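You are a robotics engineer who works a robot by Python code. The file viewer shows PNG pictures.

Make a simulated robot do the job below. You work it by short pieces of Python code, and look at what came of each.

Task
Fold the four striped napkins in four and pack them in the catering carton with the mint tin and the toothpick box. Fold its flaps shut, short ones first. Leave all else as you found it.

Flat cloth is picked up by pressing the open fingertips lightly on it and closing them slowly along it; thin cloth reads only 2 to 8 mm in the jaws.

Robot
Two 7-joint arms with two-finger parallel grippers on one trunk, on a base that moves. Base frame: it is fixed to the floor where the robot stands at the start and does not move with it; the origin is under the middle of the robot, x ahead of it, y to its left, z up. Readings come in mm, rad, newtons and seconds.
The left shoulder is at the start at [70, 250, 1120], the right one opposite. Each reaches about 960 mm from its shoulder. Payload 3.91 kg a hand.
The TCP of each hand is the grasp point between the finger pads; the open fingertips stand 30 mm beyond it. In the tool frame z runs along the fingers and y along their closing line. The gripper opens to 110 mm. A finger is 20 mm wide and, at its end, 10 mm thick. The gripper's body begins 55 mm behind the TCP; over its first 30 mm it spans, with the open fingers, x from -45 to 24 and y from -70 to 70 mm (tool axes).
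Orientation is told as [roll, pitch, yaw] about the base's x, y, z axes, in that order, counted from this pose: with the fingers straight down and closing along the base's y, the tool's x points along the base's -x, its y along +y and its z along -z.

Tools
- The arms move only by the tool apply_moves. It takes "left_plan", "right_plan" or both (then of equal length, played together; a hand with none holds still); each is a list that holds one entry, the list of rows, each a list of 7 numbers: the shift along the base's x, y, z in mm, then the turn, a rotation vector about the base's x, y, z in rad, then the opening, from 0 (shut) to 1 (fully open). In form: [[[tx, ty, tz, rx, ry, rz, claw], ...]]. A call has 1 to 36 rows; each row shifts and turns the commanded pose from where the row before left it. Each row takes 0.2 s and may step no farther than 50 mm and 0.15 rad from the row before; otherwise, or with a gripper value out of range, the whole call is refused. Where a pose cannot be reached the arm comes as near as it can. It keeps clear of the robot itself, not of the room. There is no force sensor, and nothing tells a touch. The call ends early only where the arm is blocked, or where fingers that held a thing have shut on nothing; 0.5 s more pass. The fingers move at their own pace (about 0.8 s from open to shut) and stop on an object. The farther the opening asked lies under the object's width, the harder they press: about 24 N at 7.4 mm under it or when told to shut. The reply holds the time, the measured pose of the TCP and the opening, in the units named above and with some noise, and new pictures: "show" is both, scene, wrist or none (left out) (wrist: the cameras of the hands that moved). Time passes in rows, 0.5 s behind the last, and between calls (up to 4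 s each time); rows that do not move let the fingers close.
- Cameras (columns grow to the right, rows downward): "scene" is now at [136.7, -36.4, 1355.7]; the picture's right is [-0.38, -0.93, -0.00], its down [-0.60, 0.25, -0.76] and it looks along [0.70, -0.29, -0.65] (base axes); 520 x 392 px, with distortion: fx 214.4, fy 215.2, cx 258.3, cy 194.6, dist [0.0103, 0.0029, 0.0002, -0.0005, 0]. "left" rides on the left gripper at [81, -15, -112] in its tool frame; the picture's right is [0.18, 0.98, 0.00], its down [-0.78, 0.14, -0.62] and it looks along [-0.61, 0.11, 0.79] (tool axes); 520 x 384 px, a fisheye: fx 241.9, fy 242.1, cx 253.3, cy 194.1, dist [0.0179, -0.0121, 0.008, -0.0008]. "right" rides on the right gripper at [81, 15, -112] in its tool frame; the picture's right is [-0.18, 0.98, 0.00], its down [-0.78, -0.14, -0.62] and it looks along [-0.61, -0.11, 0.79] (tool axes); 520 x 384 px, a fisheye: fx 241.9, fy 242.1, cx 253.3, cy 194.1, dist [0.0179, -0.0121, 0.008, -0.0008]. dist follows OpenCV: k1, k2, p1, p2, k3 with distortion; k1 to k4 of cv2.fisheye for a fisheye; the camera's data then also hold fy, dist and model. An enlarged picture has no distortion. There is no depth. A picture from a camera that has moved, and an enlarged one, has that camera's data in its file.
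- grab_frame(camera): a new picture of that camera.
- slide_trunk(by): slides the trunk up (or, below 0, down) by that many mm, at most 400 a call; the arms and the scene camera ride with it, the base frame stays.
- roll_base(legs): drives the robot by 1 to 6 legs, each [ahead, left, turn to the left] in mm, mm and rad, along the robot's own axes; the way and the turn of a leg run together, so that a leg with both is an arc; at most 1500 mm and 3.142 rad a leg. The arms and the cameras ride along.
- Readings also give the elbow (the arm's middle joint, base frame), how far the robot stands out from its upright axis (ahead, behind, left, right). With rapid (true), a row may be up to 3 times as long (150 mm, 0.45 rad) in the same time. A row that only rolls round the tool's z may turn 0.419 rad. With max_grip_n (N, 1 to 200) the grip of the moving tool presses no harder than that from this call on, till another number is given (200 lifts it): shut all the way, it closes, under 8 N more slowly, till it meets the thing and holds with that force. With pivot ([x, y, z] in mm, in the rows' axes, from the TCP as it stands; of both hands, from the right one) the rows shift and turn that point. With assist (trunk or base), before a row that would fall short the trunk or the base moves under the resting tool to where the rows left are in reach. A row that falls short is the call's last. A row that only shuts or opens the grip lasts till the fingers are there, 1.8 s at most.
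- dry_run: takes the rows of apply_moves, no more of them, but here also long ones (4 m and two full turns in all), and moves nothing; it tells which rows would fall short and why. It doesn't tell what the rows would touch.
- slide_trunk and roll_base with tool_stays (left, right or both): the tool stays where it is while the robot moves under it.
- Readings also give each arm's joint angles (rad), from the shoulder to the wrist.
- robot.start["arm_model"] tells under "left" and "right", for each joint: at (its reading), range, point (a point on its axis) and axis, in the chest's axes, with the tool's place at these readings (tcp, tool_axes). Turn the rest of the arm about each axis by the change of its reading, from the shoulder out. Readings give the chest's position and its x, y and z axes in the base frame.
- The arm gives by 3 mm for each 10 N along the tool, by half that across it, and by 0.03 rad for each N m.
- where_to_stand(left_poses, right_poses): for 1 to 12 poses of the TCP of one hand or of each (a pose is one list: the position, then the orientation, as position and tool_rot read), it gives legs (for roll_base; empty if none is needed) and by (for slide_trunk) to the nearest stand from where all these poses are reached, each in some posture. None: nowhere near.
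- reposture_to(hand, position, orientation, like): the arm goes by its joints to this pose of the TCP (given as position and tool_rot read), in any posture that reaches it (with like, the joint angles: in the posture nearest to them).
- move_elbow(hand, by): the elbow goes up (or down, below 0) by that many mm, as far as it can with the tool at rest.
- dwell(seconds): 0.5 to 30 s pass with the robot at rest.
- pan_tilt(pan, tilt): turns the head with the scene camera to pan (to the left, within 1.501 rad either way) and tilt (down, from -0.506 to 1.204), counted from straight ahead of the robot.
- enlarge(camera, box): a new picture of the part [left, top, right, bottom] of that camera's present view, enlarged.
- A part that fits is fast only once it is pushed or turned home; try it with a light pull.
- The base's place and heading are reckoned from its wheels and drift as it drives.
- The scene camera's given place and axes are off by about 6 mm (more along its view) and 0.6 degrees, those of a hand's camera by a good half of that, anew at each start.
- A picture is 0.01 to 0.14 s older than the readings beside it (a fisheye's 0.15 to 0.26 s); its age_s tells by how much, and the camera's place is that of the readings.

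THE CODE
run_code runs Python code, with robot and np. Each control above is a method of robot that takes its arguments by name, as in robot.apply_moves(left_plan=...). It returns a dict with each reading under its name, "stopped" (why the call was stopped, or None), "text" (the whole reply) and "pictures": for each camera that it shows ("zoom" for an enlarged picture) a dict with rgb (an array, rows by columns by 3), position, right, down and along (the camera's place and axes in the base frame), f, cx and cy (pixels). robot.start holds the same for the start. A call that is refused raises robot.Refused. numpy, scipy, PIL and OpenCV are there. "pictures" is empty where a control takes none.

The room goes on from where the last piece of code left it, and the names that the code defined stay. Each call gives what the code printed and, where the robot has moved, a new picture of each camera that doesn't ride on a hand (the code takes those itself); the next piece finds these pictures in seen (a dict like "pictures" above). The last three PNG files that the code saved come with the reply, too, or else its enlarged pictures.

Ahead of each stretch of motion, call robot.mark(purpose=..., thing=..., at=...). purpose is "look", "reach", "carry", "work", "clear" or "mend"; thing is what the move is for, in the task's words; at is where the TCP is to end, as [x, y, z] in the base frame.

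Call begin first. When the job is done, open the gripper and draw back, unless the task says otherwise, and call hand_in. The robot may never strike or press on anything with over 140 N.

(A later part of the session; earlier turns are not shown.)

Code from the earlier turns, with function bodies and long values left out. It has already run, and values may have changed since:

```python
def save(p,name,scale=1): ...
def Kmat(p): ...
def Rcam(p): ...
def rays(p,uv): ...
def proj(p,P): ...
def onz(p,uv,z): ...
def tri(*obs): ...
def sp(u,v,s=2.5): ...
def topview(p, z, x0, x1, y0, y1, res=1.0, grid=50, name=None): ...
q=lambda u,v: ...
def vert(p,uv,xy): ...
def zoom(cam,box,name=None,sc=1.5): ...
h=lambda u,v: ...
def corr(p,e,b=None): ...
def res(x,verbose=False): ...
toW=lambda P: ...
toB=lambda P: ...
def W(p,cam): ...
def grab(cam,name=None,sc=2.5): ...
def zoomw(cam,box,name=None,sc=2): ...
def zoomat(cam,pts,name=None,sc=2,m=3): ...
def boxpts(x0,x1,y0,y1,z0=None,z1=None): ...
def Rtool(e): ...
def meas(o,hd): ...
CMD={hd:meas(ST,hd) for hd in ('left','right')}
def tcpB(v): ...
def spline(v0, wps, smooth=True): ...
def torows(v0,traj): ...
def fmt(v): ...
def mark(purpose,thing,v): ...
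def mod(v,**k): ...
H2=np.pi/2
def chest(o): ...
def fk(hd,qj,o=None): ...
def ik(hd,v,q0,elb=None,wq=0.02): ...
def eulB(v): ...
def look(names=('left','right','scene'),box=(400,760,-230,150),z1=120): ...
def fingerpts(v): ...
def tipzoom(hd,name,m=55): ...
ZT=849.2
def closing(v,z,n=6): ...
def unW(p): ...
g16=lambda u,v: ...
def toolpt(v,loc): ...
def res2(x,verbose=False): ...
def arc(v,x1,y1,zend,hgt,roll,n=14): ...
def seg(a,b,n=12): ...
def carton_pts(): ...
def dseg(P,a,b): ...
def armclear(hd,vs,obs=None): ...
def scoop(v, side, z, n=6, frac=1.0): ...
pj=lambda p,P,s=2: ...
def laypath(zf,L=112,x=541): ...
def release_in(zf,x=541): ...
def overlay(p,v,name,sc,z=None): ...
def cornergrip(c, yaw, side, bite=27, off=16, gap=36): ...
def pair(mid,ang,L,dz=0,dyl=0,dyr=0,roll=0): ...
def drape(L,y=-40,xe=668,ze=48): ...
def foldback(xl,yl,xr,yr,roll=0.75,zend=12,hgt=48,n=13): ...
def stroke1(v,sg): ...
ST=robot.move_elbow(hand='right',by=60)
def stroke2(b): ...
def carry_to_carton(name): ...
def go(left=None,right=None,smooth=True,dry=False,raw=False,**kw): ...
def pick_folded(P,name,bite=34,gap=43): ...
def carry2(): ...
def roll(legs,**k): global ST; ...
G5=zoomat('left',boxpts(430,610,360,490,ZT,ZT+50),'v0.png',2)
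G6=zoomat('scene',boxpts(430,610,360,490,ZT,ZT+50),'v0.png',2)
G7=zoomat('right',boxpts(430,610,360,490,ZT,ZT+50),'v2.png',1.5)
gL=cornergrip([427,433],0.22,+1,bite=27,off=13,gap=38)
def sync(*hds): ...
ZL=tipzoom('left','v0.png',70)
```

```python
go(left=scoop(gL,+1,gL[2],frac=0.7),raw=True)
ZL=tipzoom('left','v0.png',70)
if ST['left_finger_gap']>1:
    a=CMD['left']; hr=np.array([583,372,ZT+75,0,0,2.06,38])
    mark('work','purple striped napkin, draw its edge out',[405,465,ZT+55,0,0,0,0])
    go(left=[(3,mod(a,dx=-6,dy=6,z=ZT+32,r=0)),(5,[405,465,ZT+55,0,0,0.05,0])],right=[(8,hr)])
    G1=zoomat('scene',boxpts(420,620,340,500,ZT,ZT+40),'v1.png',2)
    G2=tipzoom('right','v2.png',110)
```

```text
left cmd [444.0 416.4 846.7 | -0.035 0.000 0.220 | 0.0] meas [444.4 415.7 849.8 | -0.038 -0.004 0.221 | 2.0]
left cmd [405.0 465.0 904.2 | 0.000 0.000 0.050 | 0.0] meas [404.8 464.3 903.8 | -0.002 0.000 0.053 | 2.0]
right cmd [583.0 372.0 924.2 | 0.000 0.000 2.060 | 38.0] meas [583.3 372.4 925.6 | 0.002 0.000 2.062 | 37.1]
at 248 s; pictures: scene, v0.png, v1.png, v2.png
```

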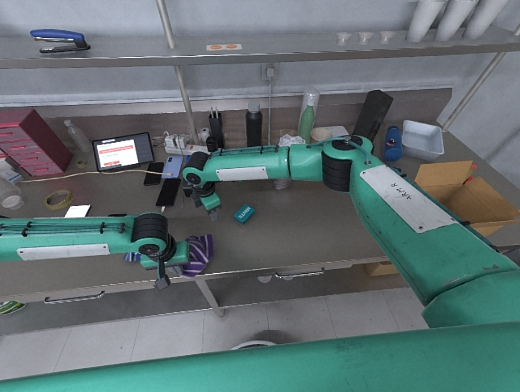

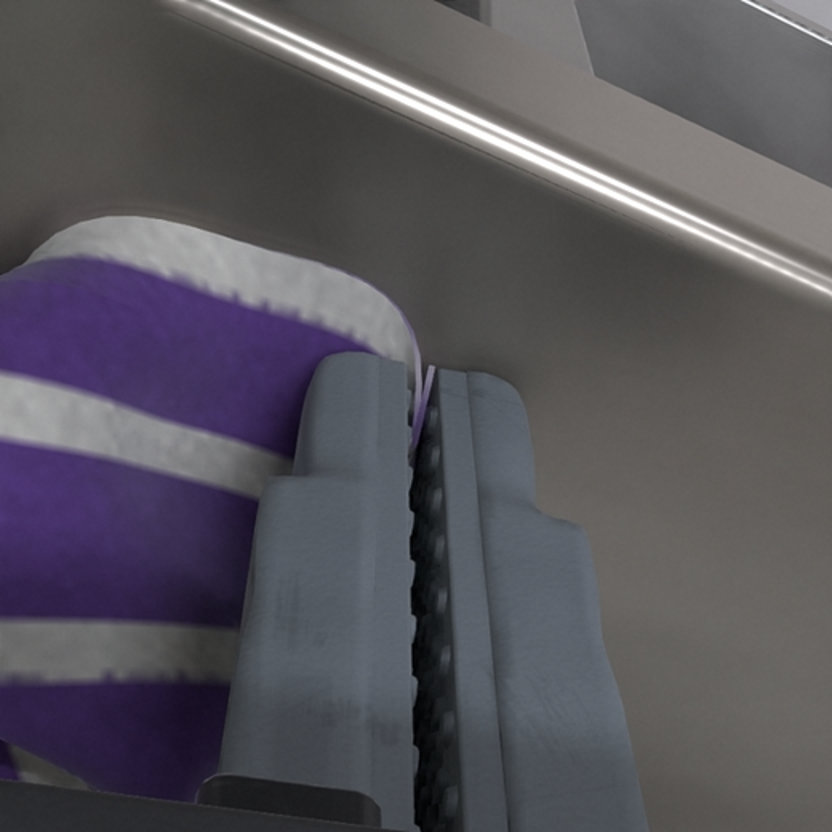

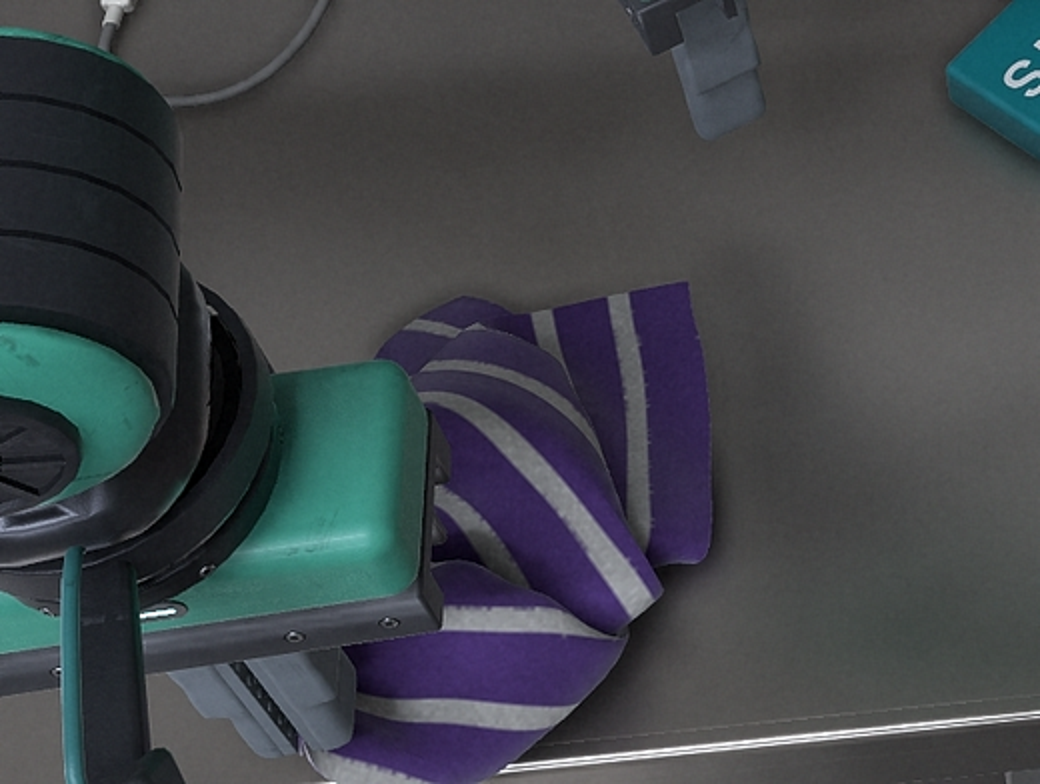

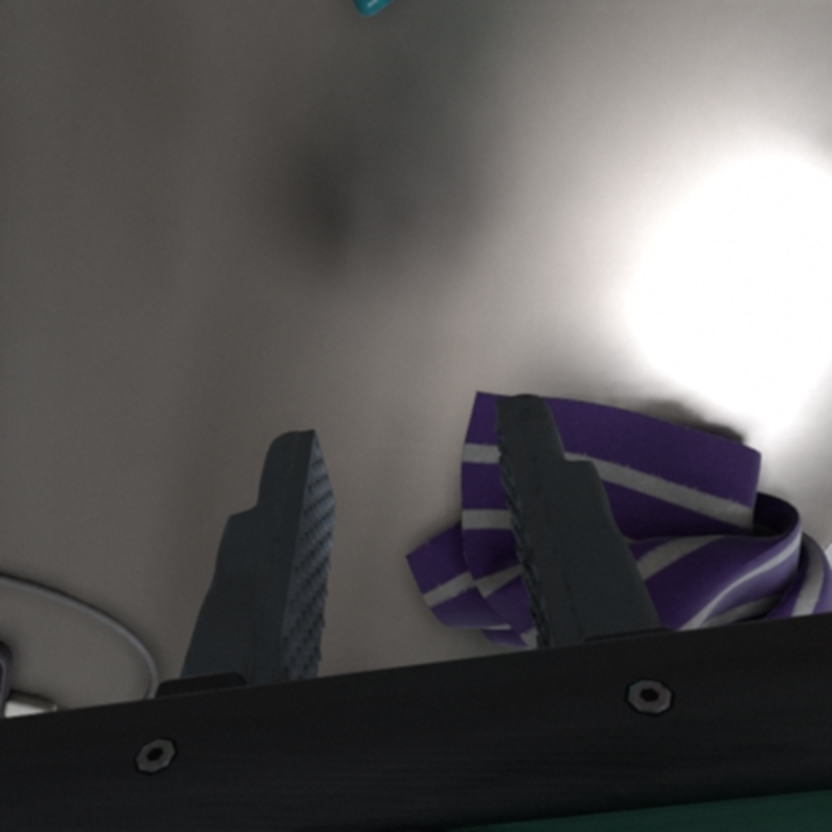

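```python
c,e=tri((G1,h(689,281)),(G2,g16(477,391))); c2,e2=tri((G1,h(618,294)),(G2,g16(462,453))); c3,e3=tri((G1,h(705,562)),(G2,g16(760,452))); print(c,e,c2,e2,c3,e3)
sync('right')
gR=cornergrip(c,1.66,-1,bite=30,off=15,gap=40); gR[3]=0.04; gR[2]=ZT-2.4; print(fmt(gR))
overlay(G2,gR,'v1.png',1.6,ZT+4)
mark('reach','purple striped napkin, purple corner',gR)
go(right=[(4,mod(gR,z=ZT+30,dx=4)),(2,mod(gR,z=ZT+9)),(2,gR)])
ZR=tipzoom('right','v0.png',70)
```

```text
[555.5 385.  852.6] [0.3, 0.3] [552.3 406.7 853.6] [0.2, 0.2] [460.  375.5 856.4] [0.2, 0.2]
[544.2 399.0 846.8 | 0.040 0.000 1.660 | 40.0]
right cmd [544.2 399.0 846.8 | 0.040 0.000 1.660 | 40.0] meas [543.6 398.9 849.9 | 0.035 0.000 1.666 | 39.8]
at 250 s; pictures: scene, v1.png, v0.png
```

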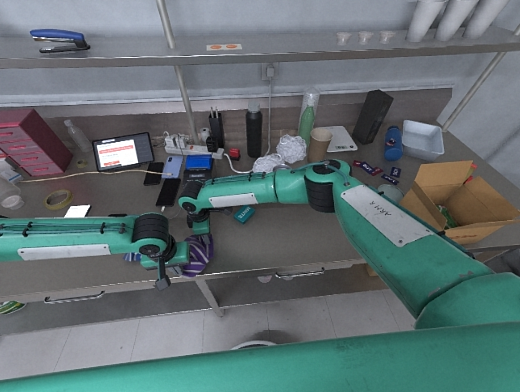

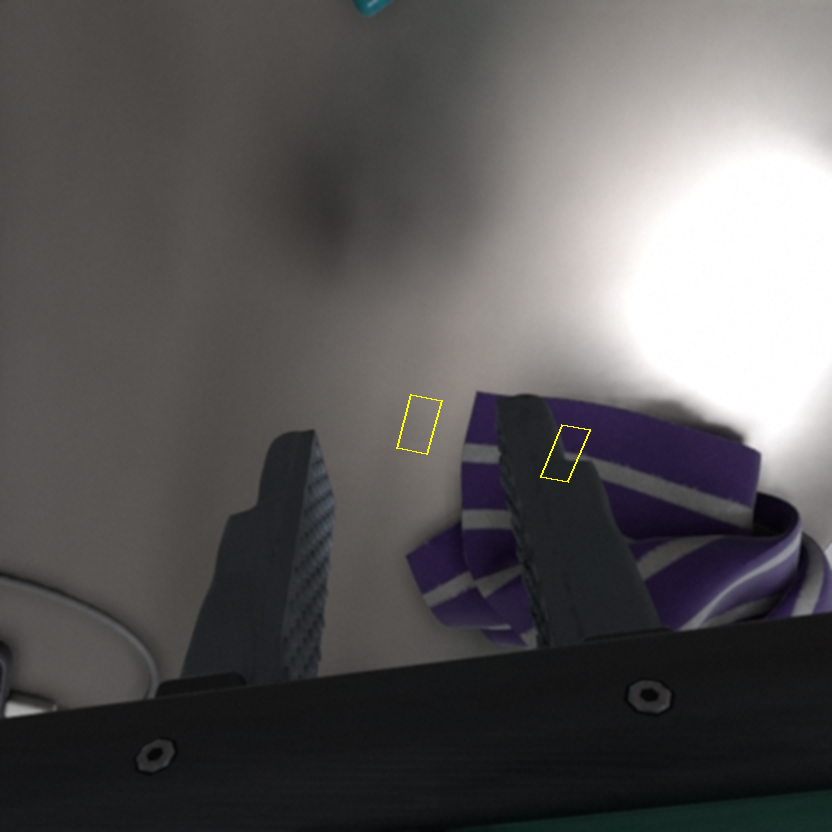

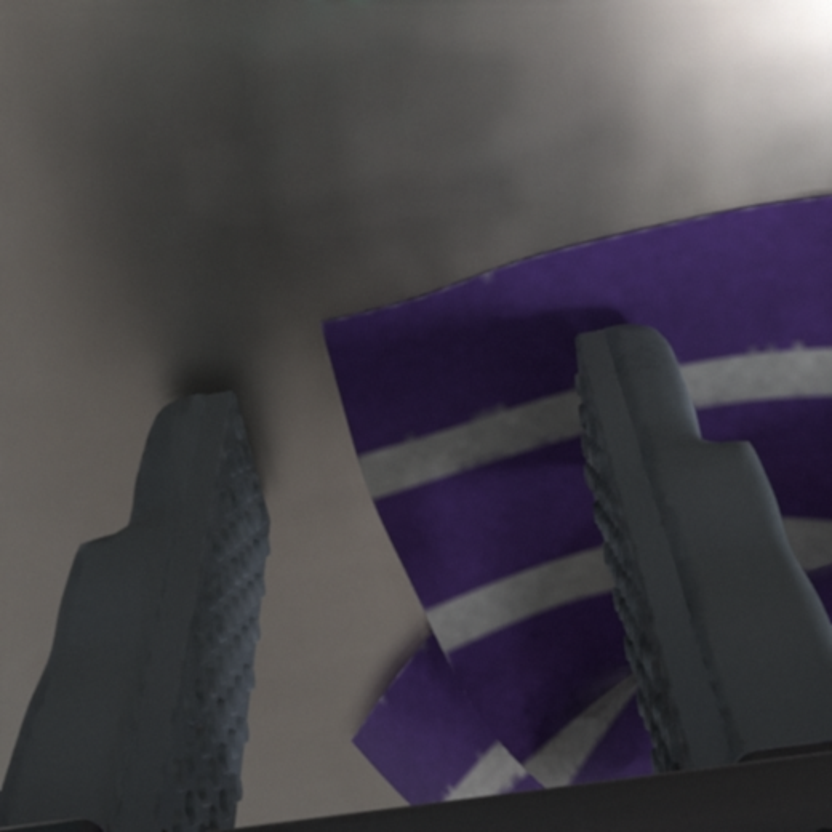

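```python
go(right=scoop(gR,-1,gR[2],frac=0.6),raw=True)
ZR=tipzoom('right','v0.png',70)
YC=62
if 1<ST['right_finger_gap']<4:
    K=[(5,pair([468,425,975],2.55,172,12,0.45,-0.62)),(6,pair([450,335,1092],2.1,196,0,0.18,-0.25)),(10,pair([395,YC,1105],H2,204))]
    mark('work','purple striped napkin, spread it',K[-1][1][1])
    go(left=[(n,k[0]) for n,k in K],right=[(n,k[1]) for n,k in K],dry=True)
```

```text
right cmd [533.4 398.1 846.8 | 0.040 0.000 1.660 | 0.0] meas [533.5 397.8 850.0 | 0.035 -0.004 1.664 | 2.0]
left n 21 max step 31.8 0.143
right n 21 max step 37.2 0.074
every row is in reach
at 252 s; pictures: scene, v0.png
```

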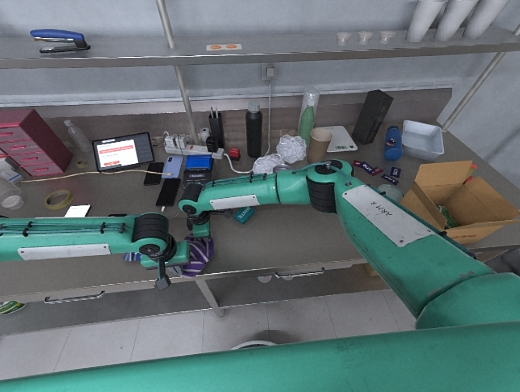

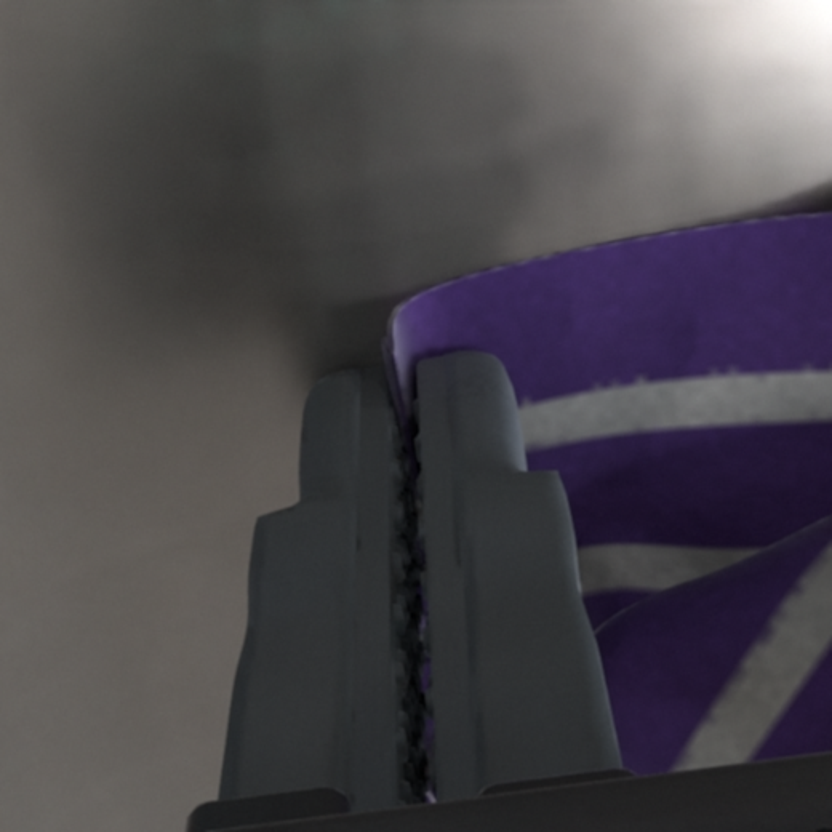

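```python
go(left=[(n,k[0]) for n,k in K],right=[(n,k[1]) for n,k in K])
V={c:grab(c,'v%d.png'%i,1.5) for i,c in enumerate(('left','right'))}
C=zoomat('scene',boxpts(370,460,YC-150,YC+150,850,1130),'v2.png',2)
print(ST['left_joint angles'],ST['right_joint angles'],toW(ST['left_elbow']),toW(ST['right_elbow']))
```

```text
left cmd [395.0 164.0 1105.0 | 0.000 0.000 -1.571 | 0.0] meas [394.2 162.7 1104.9 | -0.007 -0.005 -1.568 | 1.9]
right cmd [395.0 -40.0 1105.0 | 0.000 0.000 1.571 | 0.0] meas [394.0 -39.9 1106.6 | -0.009 -0.004 1.577 | 2.0]
[1.667, 0.091, -1.63, 1.936, 1.642, -1.482, 0.272] [1.691, 1.262, -1.669, 2.389, 1.599, -1.548, -0.452] [ 470.5  526.1 1355. ] [ 210.1 -363.4 1334. ]
at 258 s; pictures: scene, v0.png, v1.png, v2.png
```

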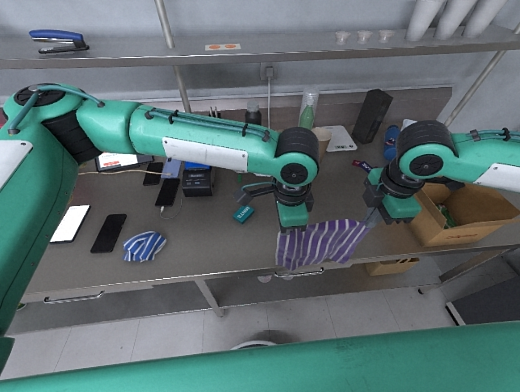

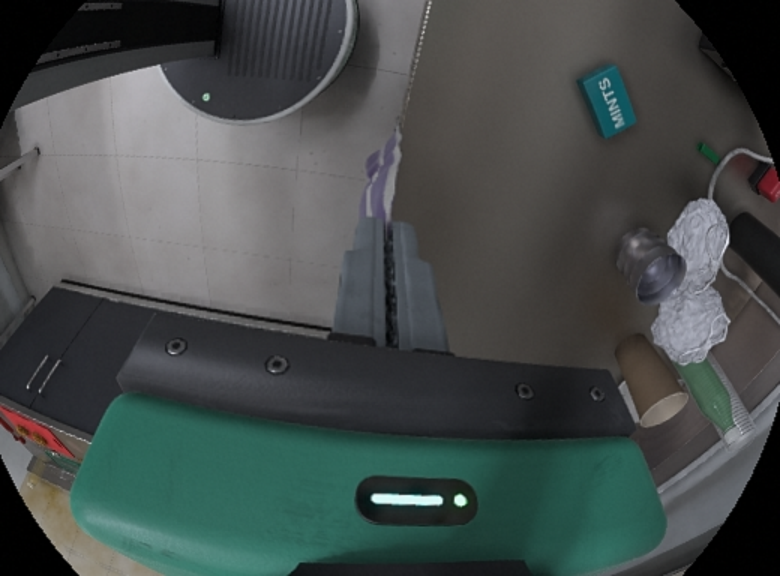

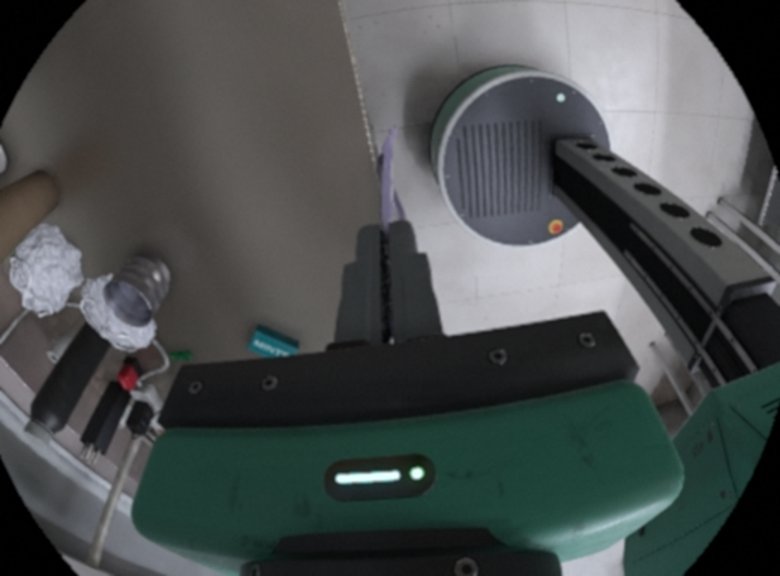

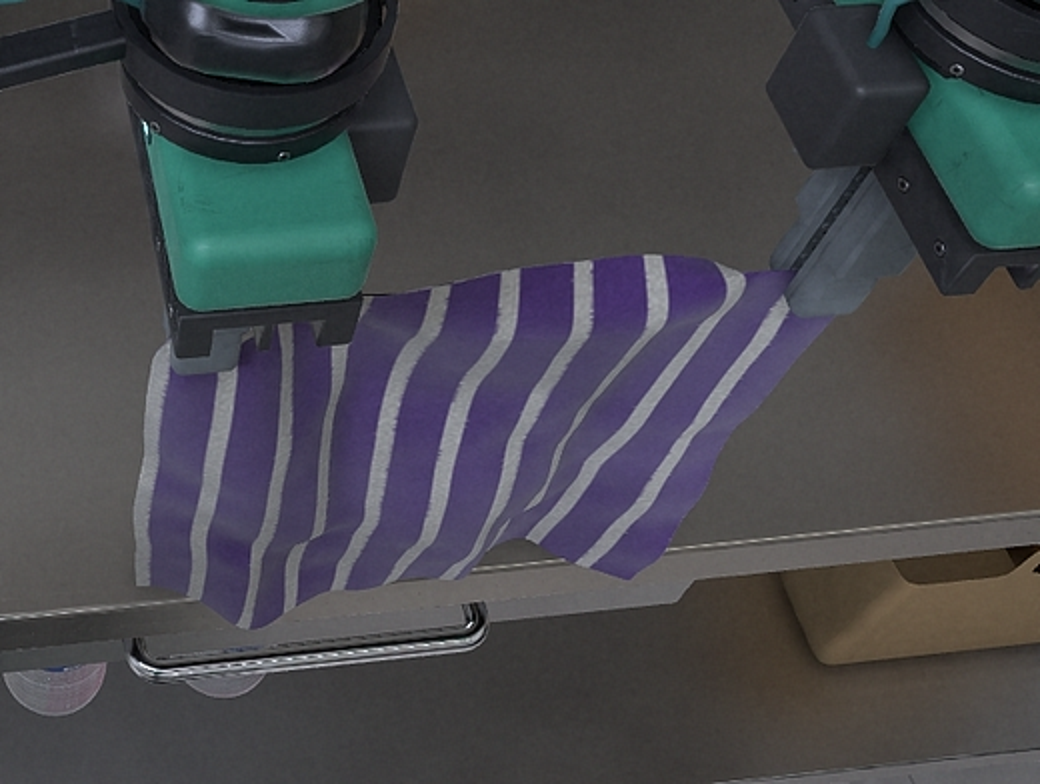

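```python
K=drape(214,y=YC,xe=668,ze=46)
mark('work','purple striped napkin, lay it flat',K[-1][1][1])
go(left=[(n,k[0]) for n,k in K],right=[(n,k[1]) for n,k in K],dry=True)
go(left=[(n,k[0]) for n,k in K],right=[(n,k[1]) for n,k in K])
V=look(box=(420,720,YC-160,YC+160),z1=40)
```

```text
left n 18 max step 29.5 0.0
right n 18 max step 29.5 0.0
every row is in reach
left cmd [668.0 169.0 895.2 | 0.000 0.000 -1.571 | 0.0] meas [668.6 168.5 895.1 | -0.005 0.000 -1.566 | 1.9]
right cmd [668.0 -45.0 895.2 | 0.000 0.000 1.571 | 0.0] meas [667.3 -45.1 897.1 | -0.007 -0.007 1.577 | 2.0]
at 263 s; pictures: scene, v0.png, v1.png, v2.png
```

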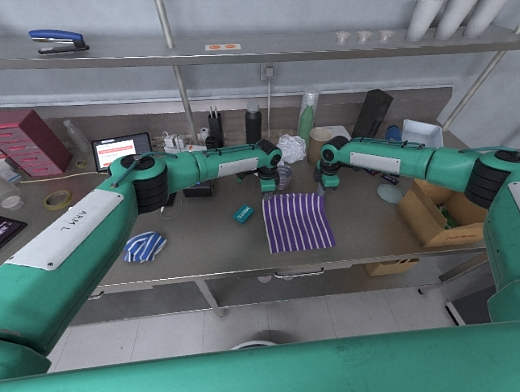

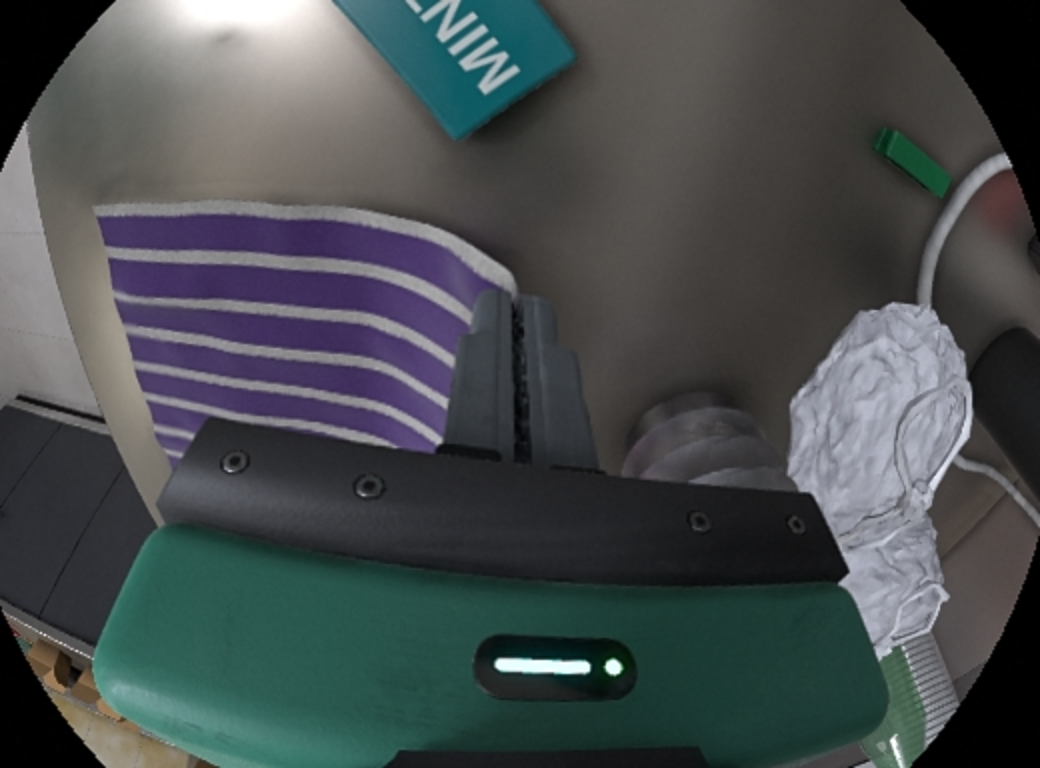

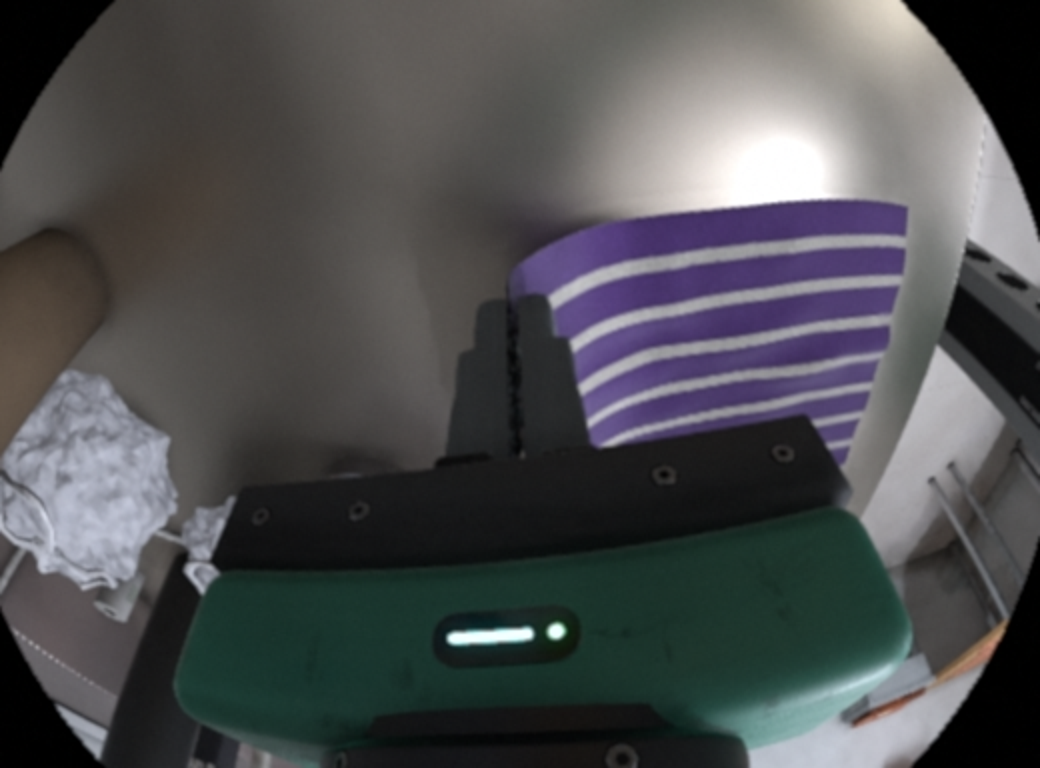

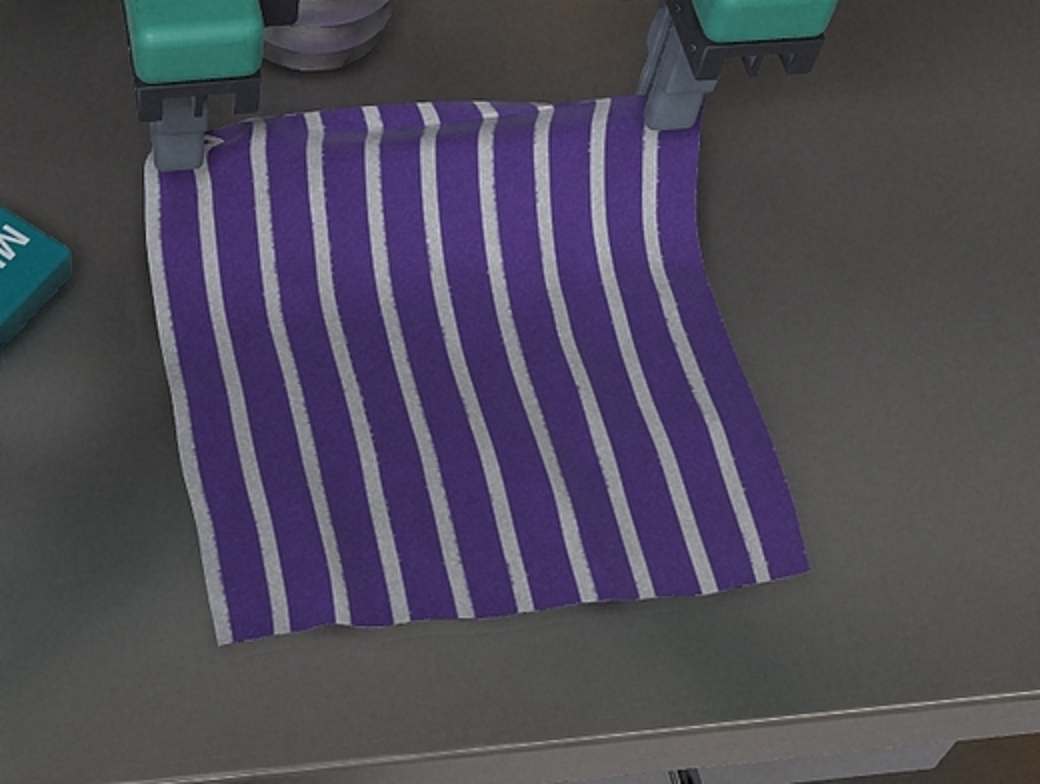

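```python
N=onz(V['scene'],[h(218,646),h(520,612),h(809,571)],ZT+1); print(N)
ym=(N[0,1]+N[2,1])/2+2
F=foldback(N[0,0]+25,ym+107,N[2,0]+25,ym-107,roll=0.7)
print(fmt(F['left'][-1][1]),fmt(F['right'][-1][1]),toW(ST['right_elbow']))
armclear('right',[w[1] for w in F['right']])
go(**F,dry=True)
```

```text
[[460.2 176.5 850.2]
 [463.   58.4 850.2]
 [469.4 -58.5 850.2]]
[485.2 168.0 861.2 | 0.700 0.000 -1.571 | 0.0] [494.4 -46.0 861.2 | -0.700 0.000 1.571 | 0.0] [ 374.5 -240.9 1254. ]
[610.7 -45.3 929.2 | -0.210 0.000 1.571 | 0.0] q [1.38, 0.93, -1.77, 1.75, 1.21, -1.11, -0.64] err 0.0 elbow [ 323. -298. 1267.] axis dist fore 224 upper 239 wrist 290
[543.0 -45.7 917.2 | -0.476 0.000 1.571 | 0.0] q [1.23, 1.1, -1.77, 2.08, 0.68, -1.02, -0.29] err 0.0 elbow [ 258. -337. 1249.] axis dist fore 212 upper 246 wrist 290
[494.4 -46.0 861.2 | -0.700 0.000 1.571 | 0.0] q [0.96, 1.13, -1.79, 2.14, 0.06, -0.99, 0.06] err 0.0 elbow [ 223. -343. 1208.] axis dist fore 205 upper 240 wrist 296
left n 13 max step 22.4 0.071
right n 13 max step 21.6 0.071
every row is in reach
at 263 s; pictures: scene
```

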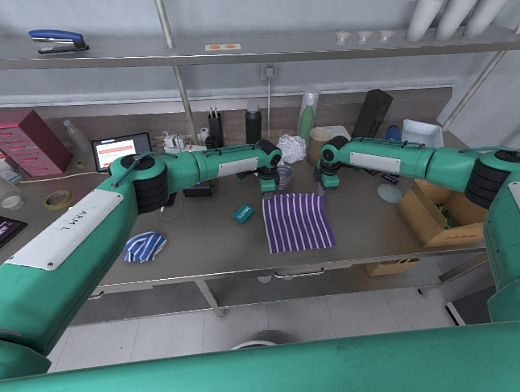

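```python
F=foldback(485,166,494,-46,roll=0.7)
mark('work','purple striped napkin, first fold',F['right'][-1][1])
go(**F)
ZL=tipzoom('left','v0.png',100); ZR=tipzoom('right','v1.png',100)
C=zoomat('scene',boxpts(420,680,YC-160,YC+160,ZT,ZT+40),'v2.png',2)
```

```text
left cmd [485.0 166.0 861.2 | 0.700 0.000 -1.571 | 0.0] meas [485.0 165.2 861.7 | 0.691 0.000 -1.573 | 2.0]
right cmd [494.0 -46.0 861.2 | -0.700 0.000 1.571 | 0.0] meas [492.9 -46.5 863.2 | -0.703 -0.003 1.574 | 2.0]
at 266 s; pictures: scene, v0.png, v1.png, v2.png
```

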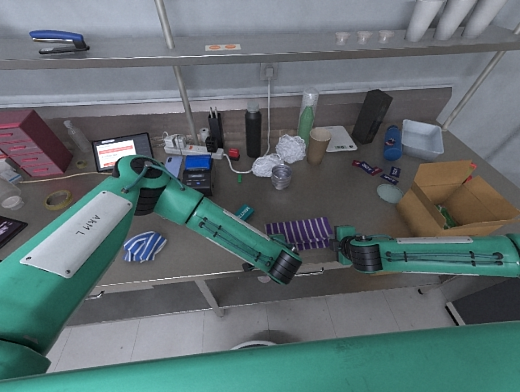

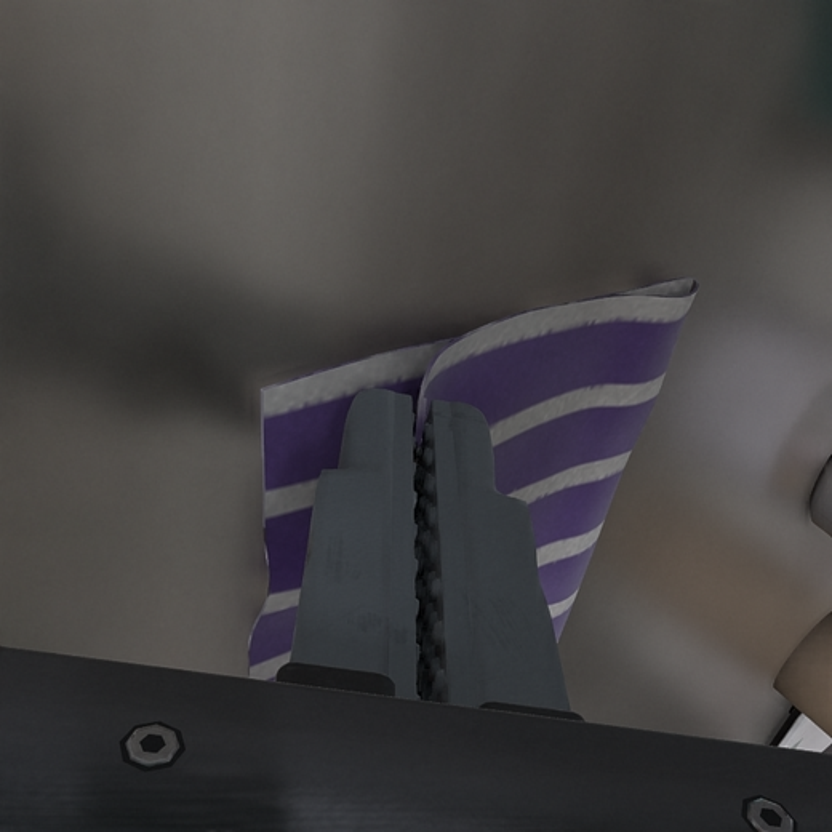

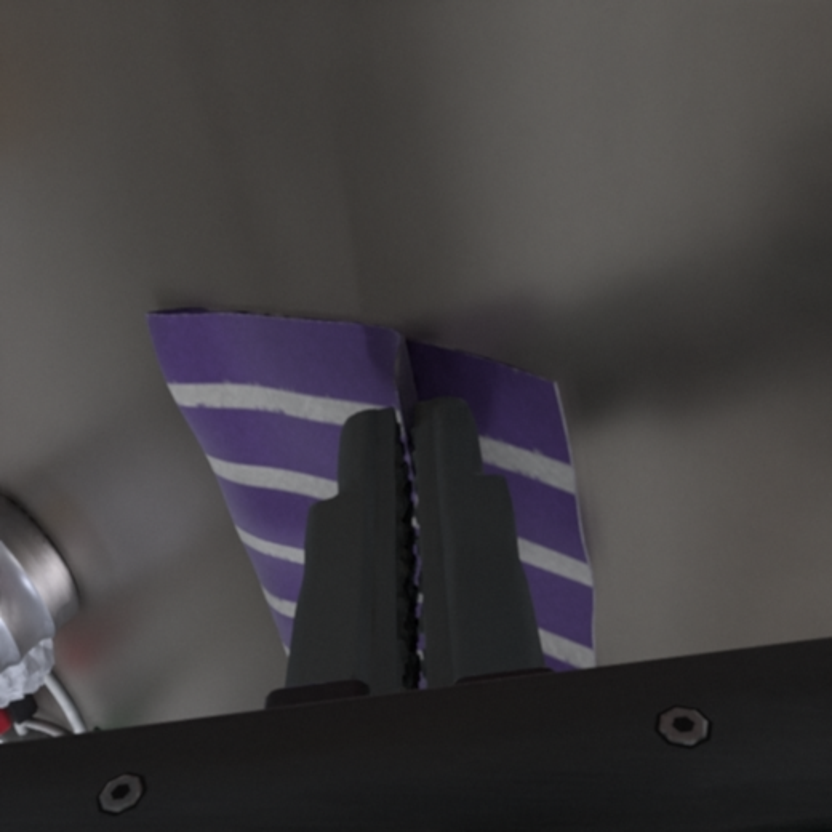

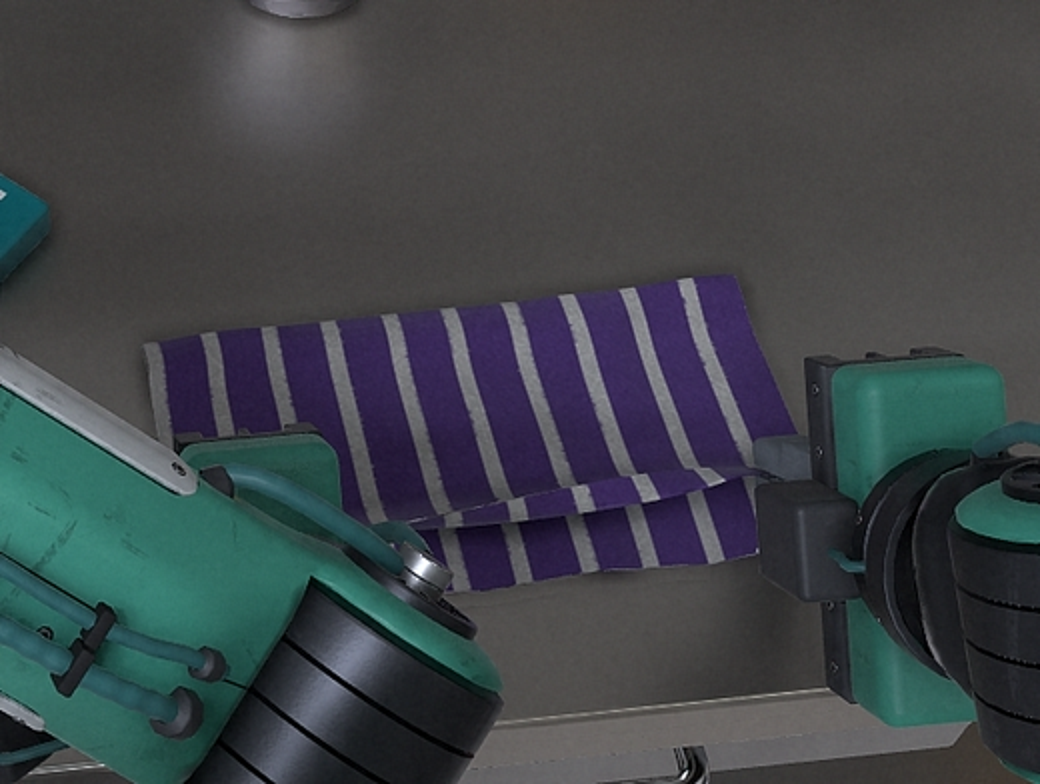

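```python
print('crease',onz(C,[h(143,345),h(450,308),h(735,276)],ZT+5))
a,b=CMD['left'],CMD['right']
sl,sr=stroke1(a,1),stroke1(b,-1)
mark('clear','purple striped napkin',[514,45,ZT+35,0,0,0,70])
go(left=sl+[(6,[460,370,985,0,0,-0.8,38]),(7,[510,640,1000,0,0,0,38])],right=sr+[(6,[478,-5,ZT+65,0,0,0.85,55]),(7,[514,45,ZT+35,0,0,0.05,70])])
ZR=grab('right','v1.png',2)
C=zoomat('scene',boxpts(420,620,YC-160,YC+160,ZT,ZT+20),'v2.png',2)
B2=zoomat('left',boxpts(450,600,530,720,ZT,ZT+50),'v0.png',2)
```

```text
crease [[576.5 185.5 854.2]
 [582.3  59.2 854.2]
 [586.6 -60.9 854.2]]
left cmd [510.0 640.0 1000.0 | 0.000 0.000 -0.000 | 38.0] meas [509.5 638.3 999.3 | -0.009 0.001 -0.003 | 36.6]
right cmd [514.0 45.0 884.2 | 0.000 0.000 0.050 | 70.0] meas [513.0 43.7 885.7 | -0.009 -0.004 0.048 | 71.1]
at 273 s; pictures: scene, v1.png, v2.png, v0.png
```

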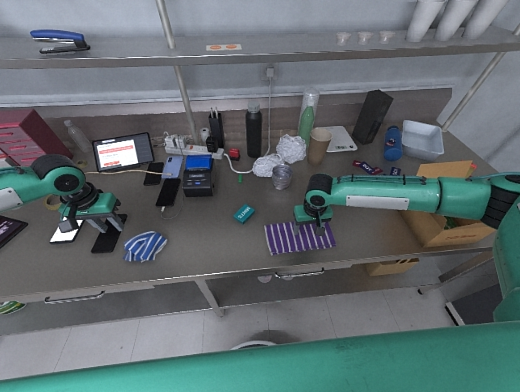

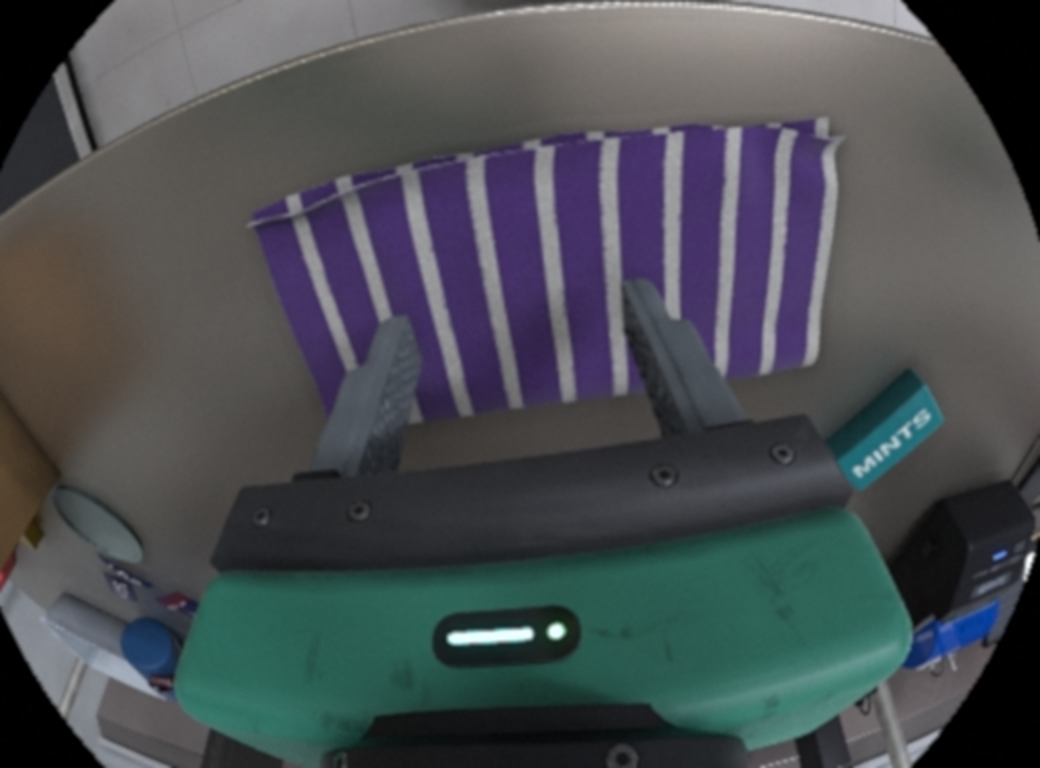

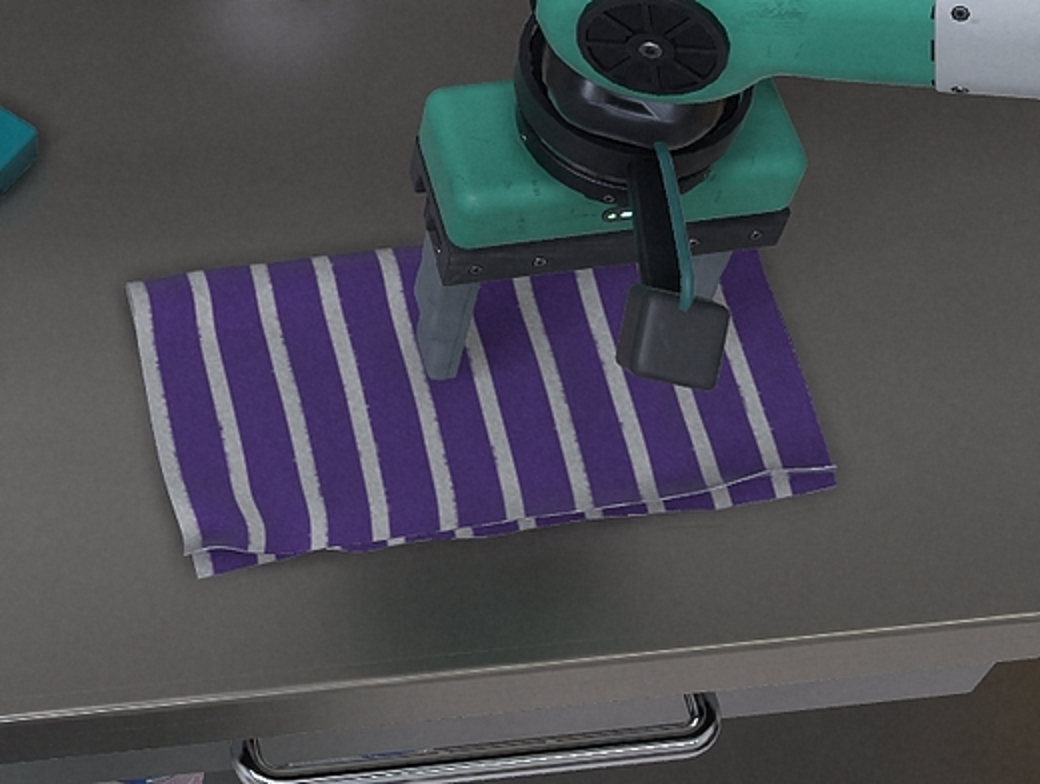

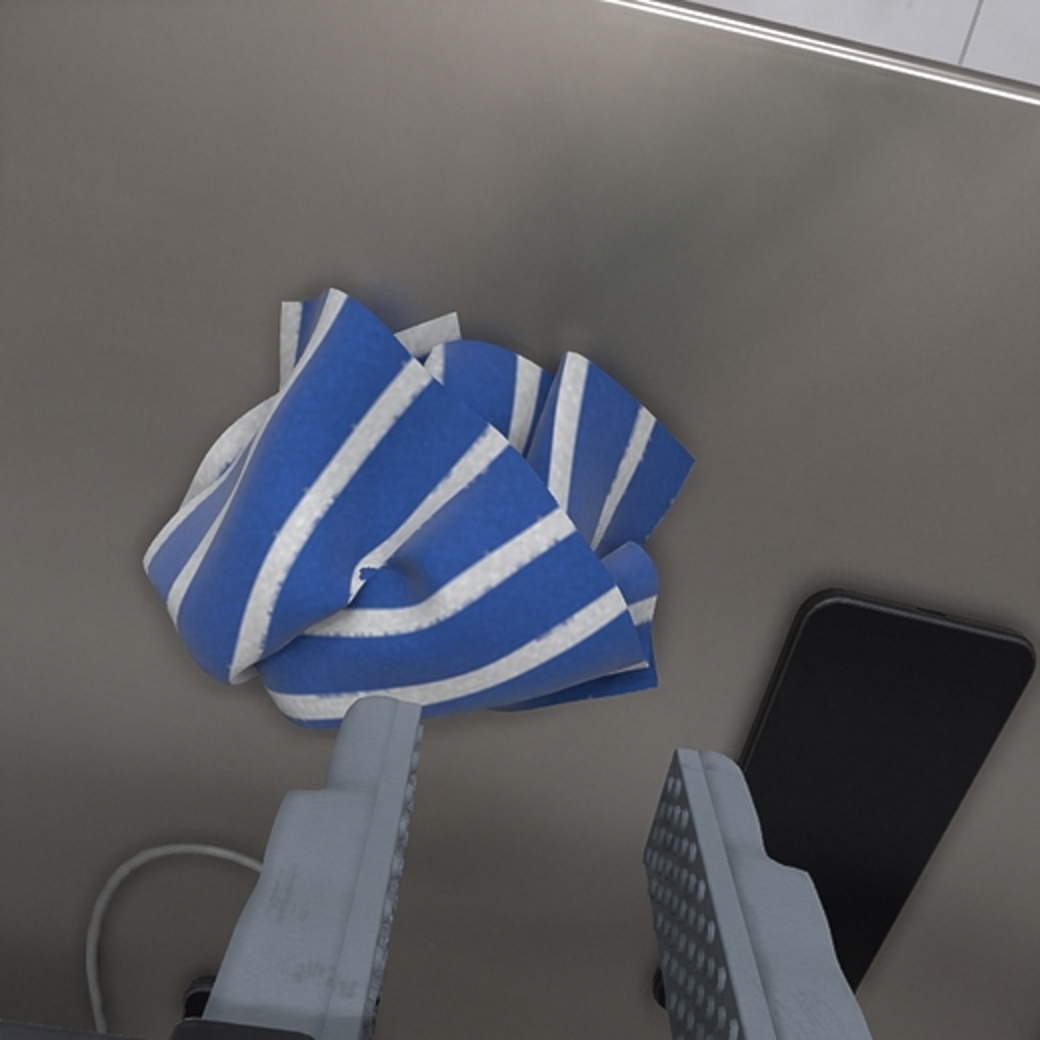

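```python
P=onz(C,[h(125,285),h(152,430),h(199,578),h(760,250),h(800,375),h(836,487)],ZT+2); print(P)
sync('right')
yaw=np.arctan2(P[0,1]-P[2,1],P[0,0]-P[2,0])
gR=np.array([(P[0,0]+P[2,0])/2,P[1,1]-11,ZT-1.8,-0.045,0,yaw,38.])
mark('reach','purple striped napkin, left short edge',gR)
go(right=[(6,mod(gR,z=ZT+35,dy=-8)),(2,mod(gR,z=ZT+10)),(2,gR)])
ZR=tipzoom('right','v0.png',70)
go(right=scoop(gR,+1,gR[2]),raw=True)
ZR=tipzoom('right','v1.png',70)
```

```text
[[574.4 189.2 851.2]
 [511.3 186.2 851.2]
 [452.4 176.6 851.2]
 [567.1 -60.6 851.2]
 [511.4 -58.5 851.2]
 [465.4 -56.8 851.2]]
right cmd [513.4 175.2 847.4 | -0.045 0.000 0.102 | 38.0] meas [513.5 176.4 850.2 | -0.048 0.002 0.102 | 37.7]
right cmd [515.1 158.3 847.4 | -0.045 0.000 0.102 | 0.0] meas [515.0 159.6 850.3 | -0.051 -0.001 0.106 | 7.0]
at 277 s; pictures: scene, v0.png, v1.png
```

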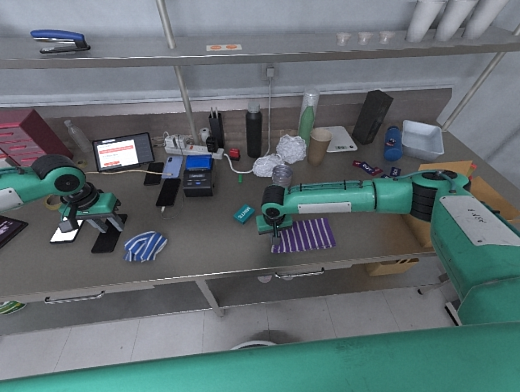

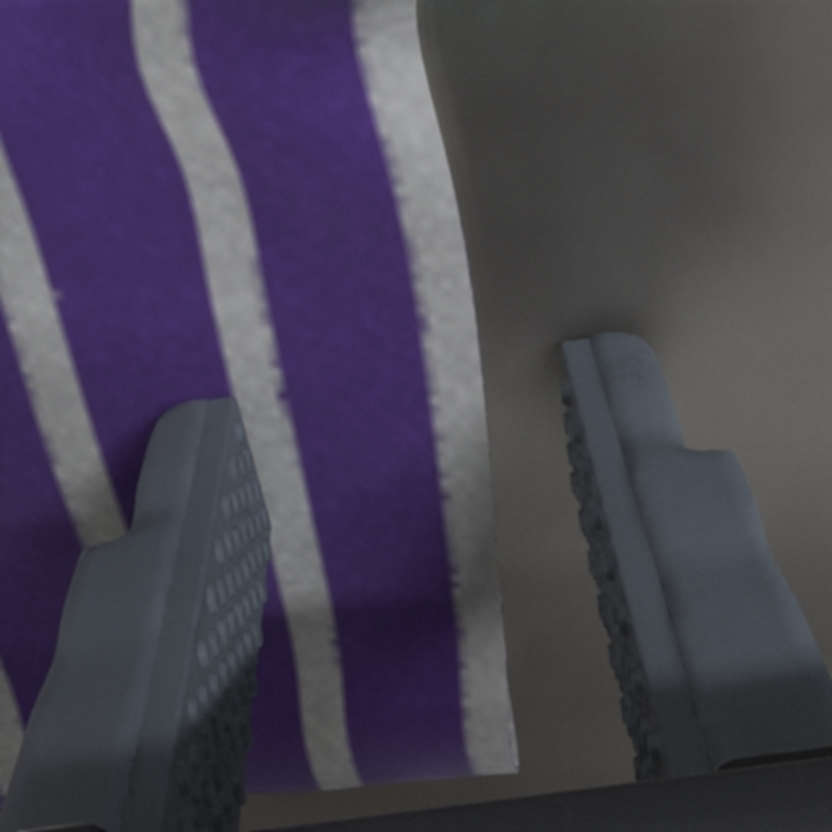

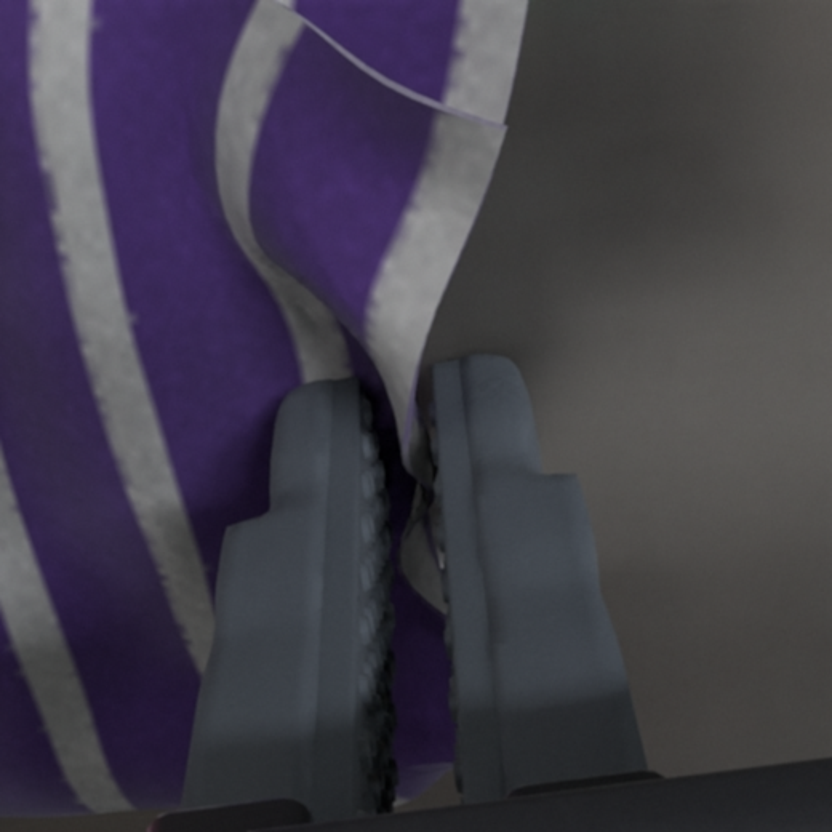

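```python
tr=arc(CMD['right'],523,-28,ZT+18,76,0.7,n=15); tr[:,5]=np.linspace(0.1,0.0,15)
mark('work','purple striped napkin, second fold',tr[-1])
go(right=tr[:3],raw=True)
ZR=zoomw('right',[190,0,370,190],'v0.png',1.8)
C=zoomat('scene',boxpts(440,590,60,210,ZT,ZT+50),'v1.png',2)
```

```text
right cmd [515.9 140.7 885.3 | 0.068 0.000 0.086 | 0.0] meas [516.1 141.5 887.3 | 0.059 -0.003 0.087 | 2.0]
at 278 s; pictures: scene, v0.png, v1.png
```

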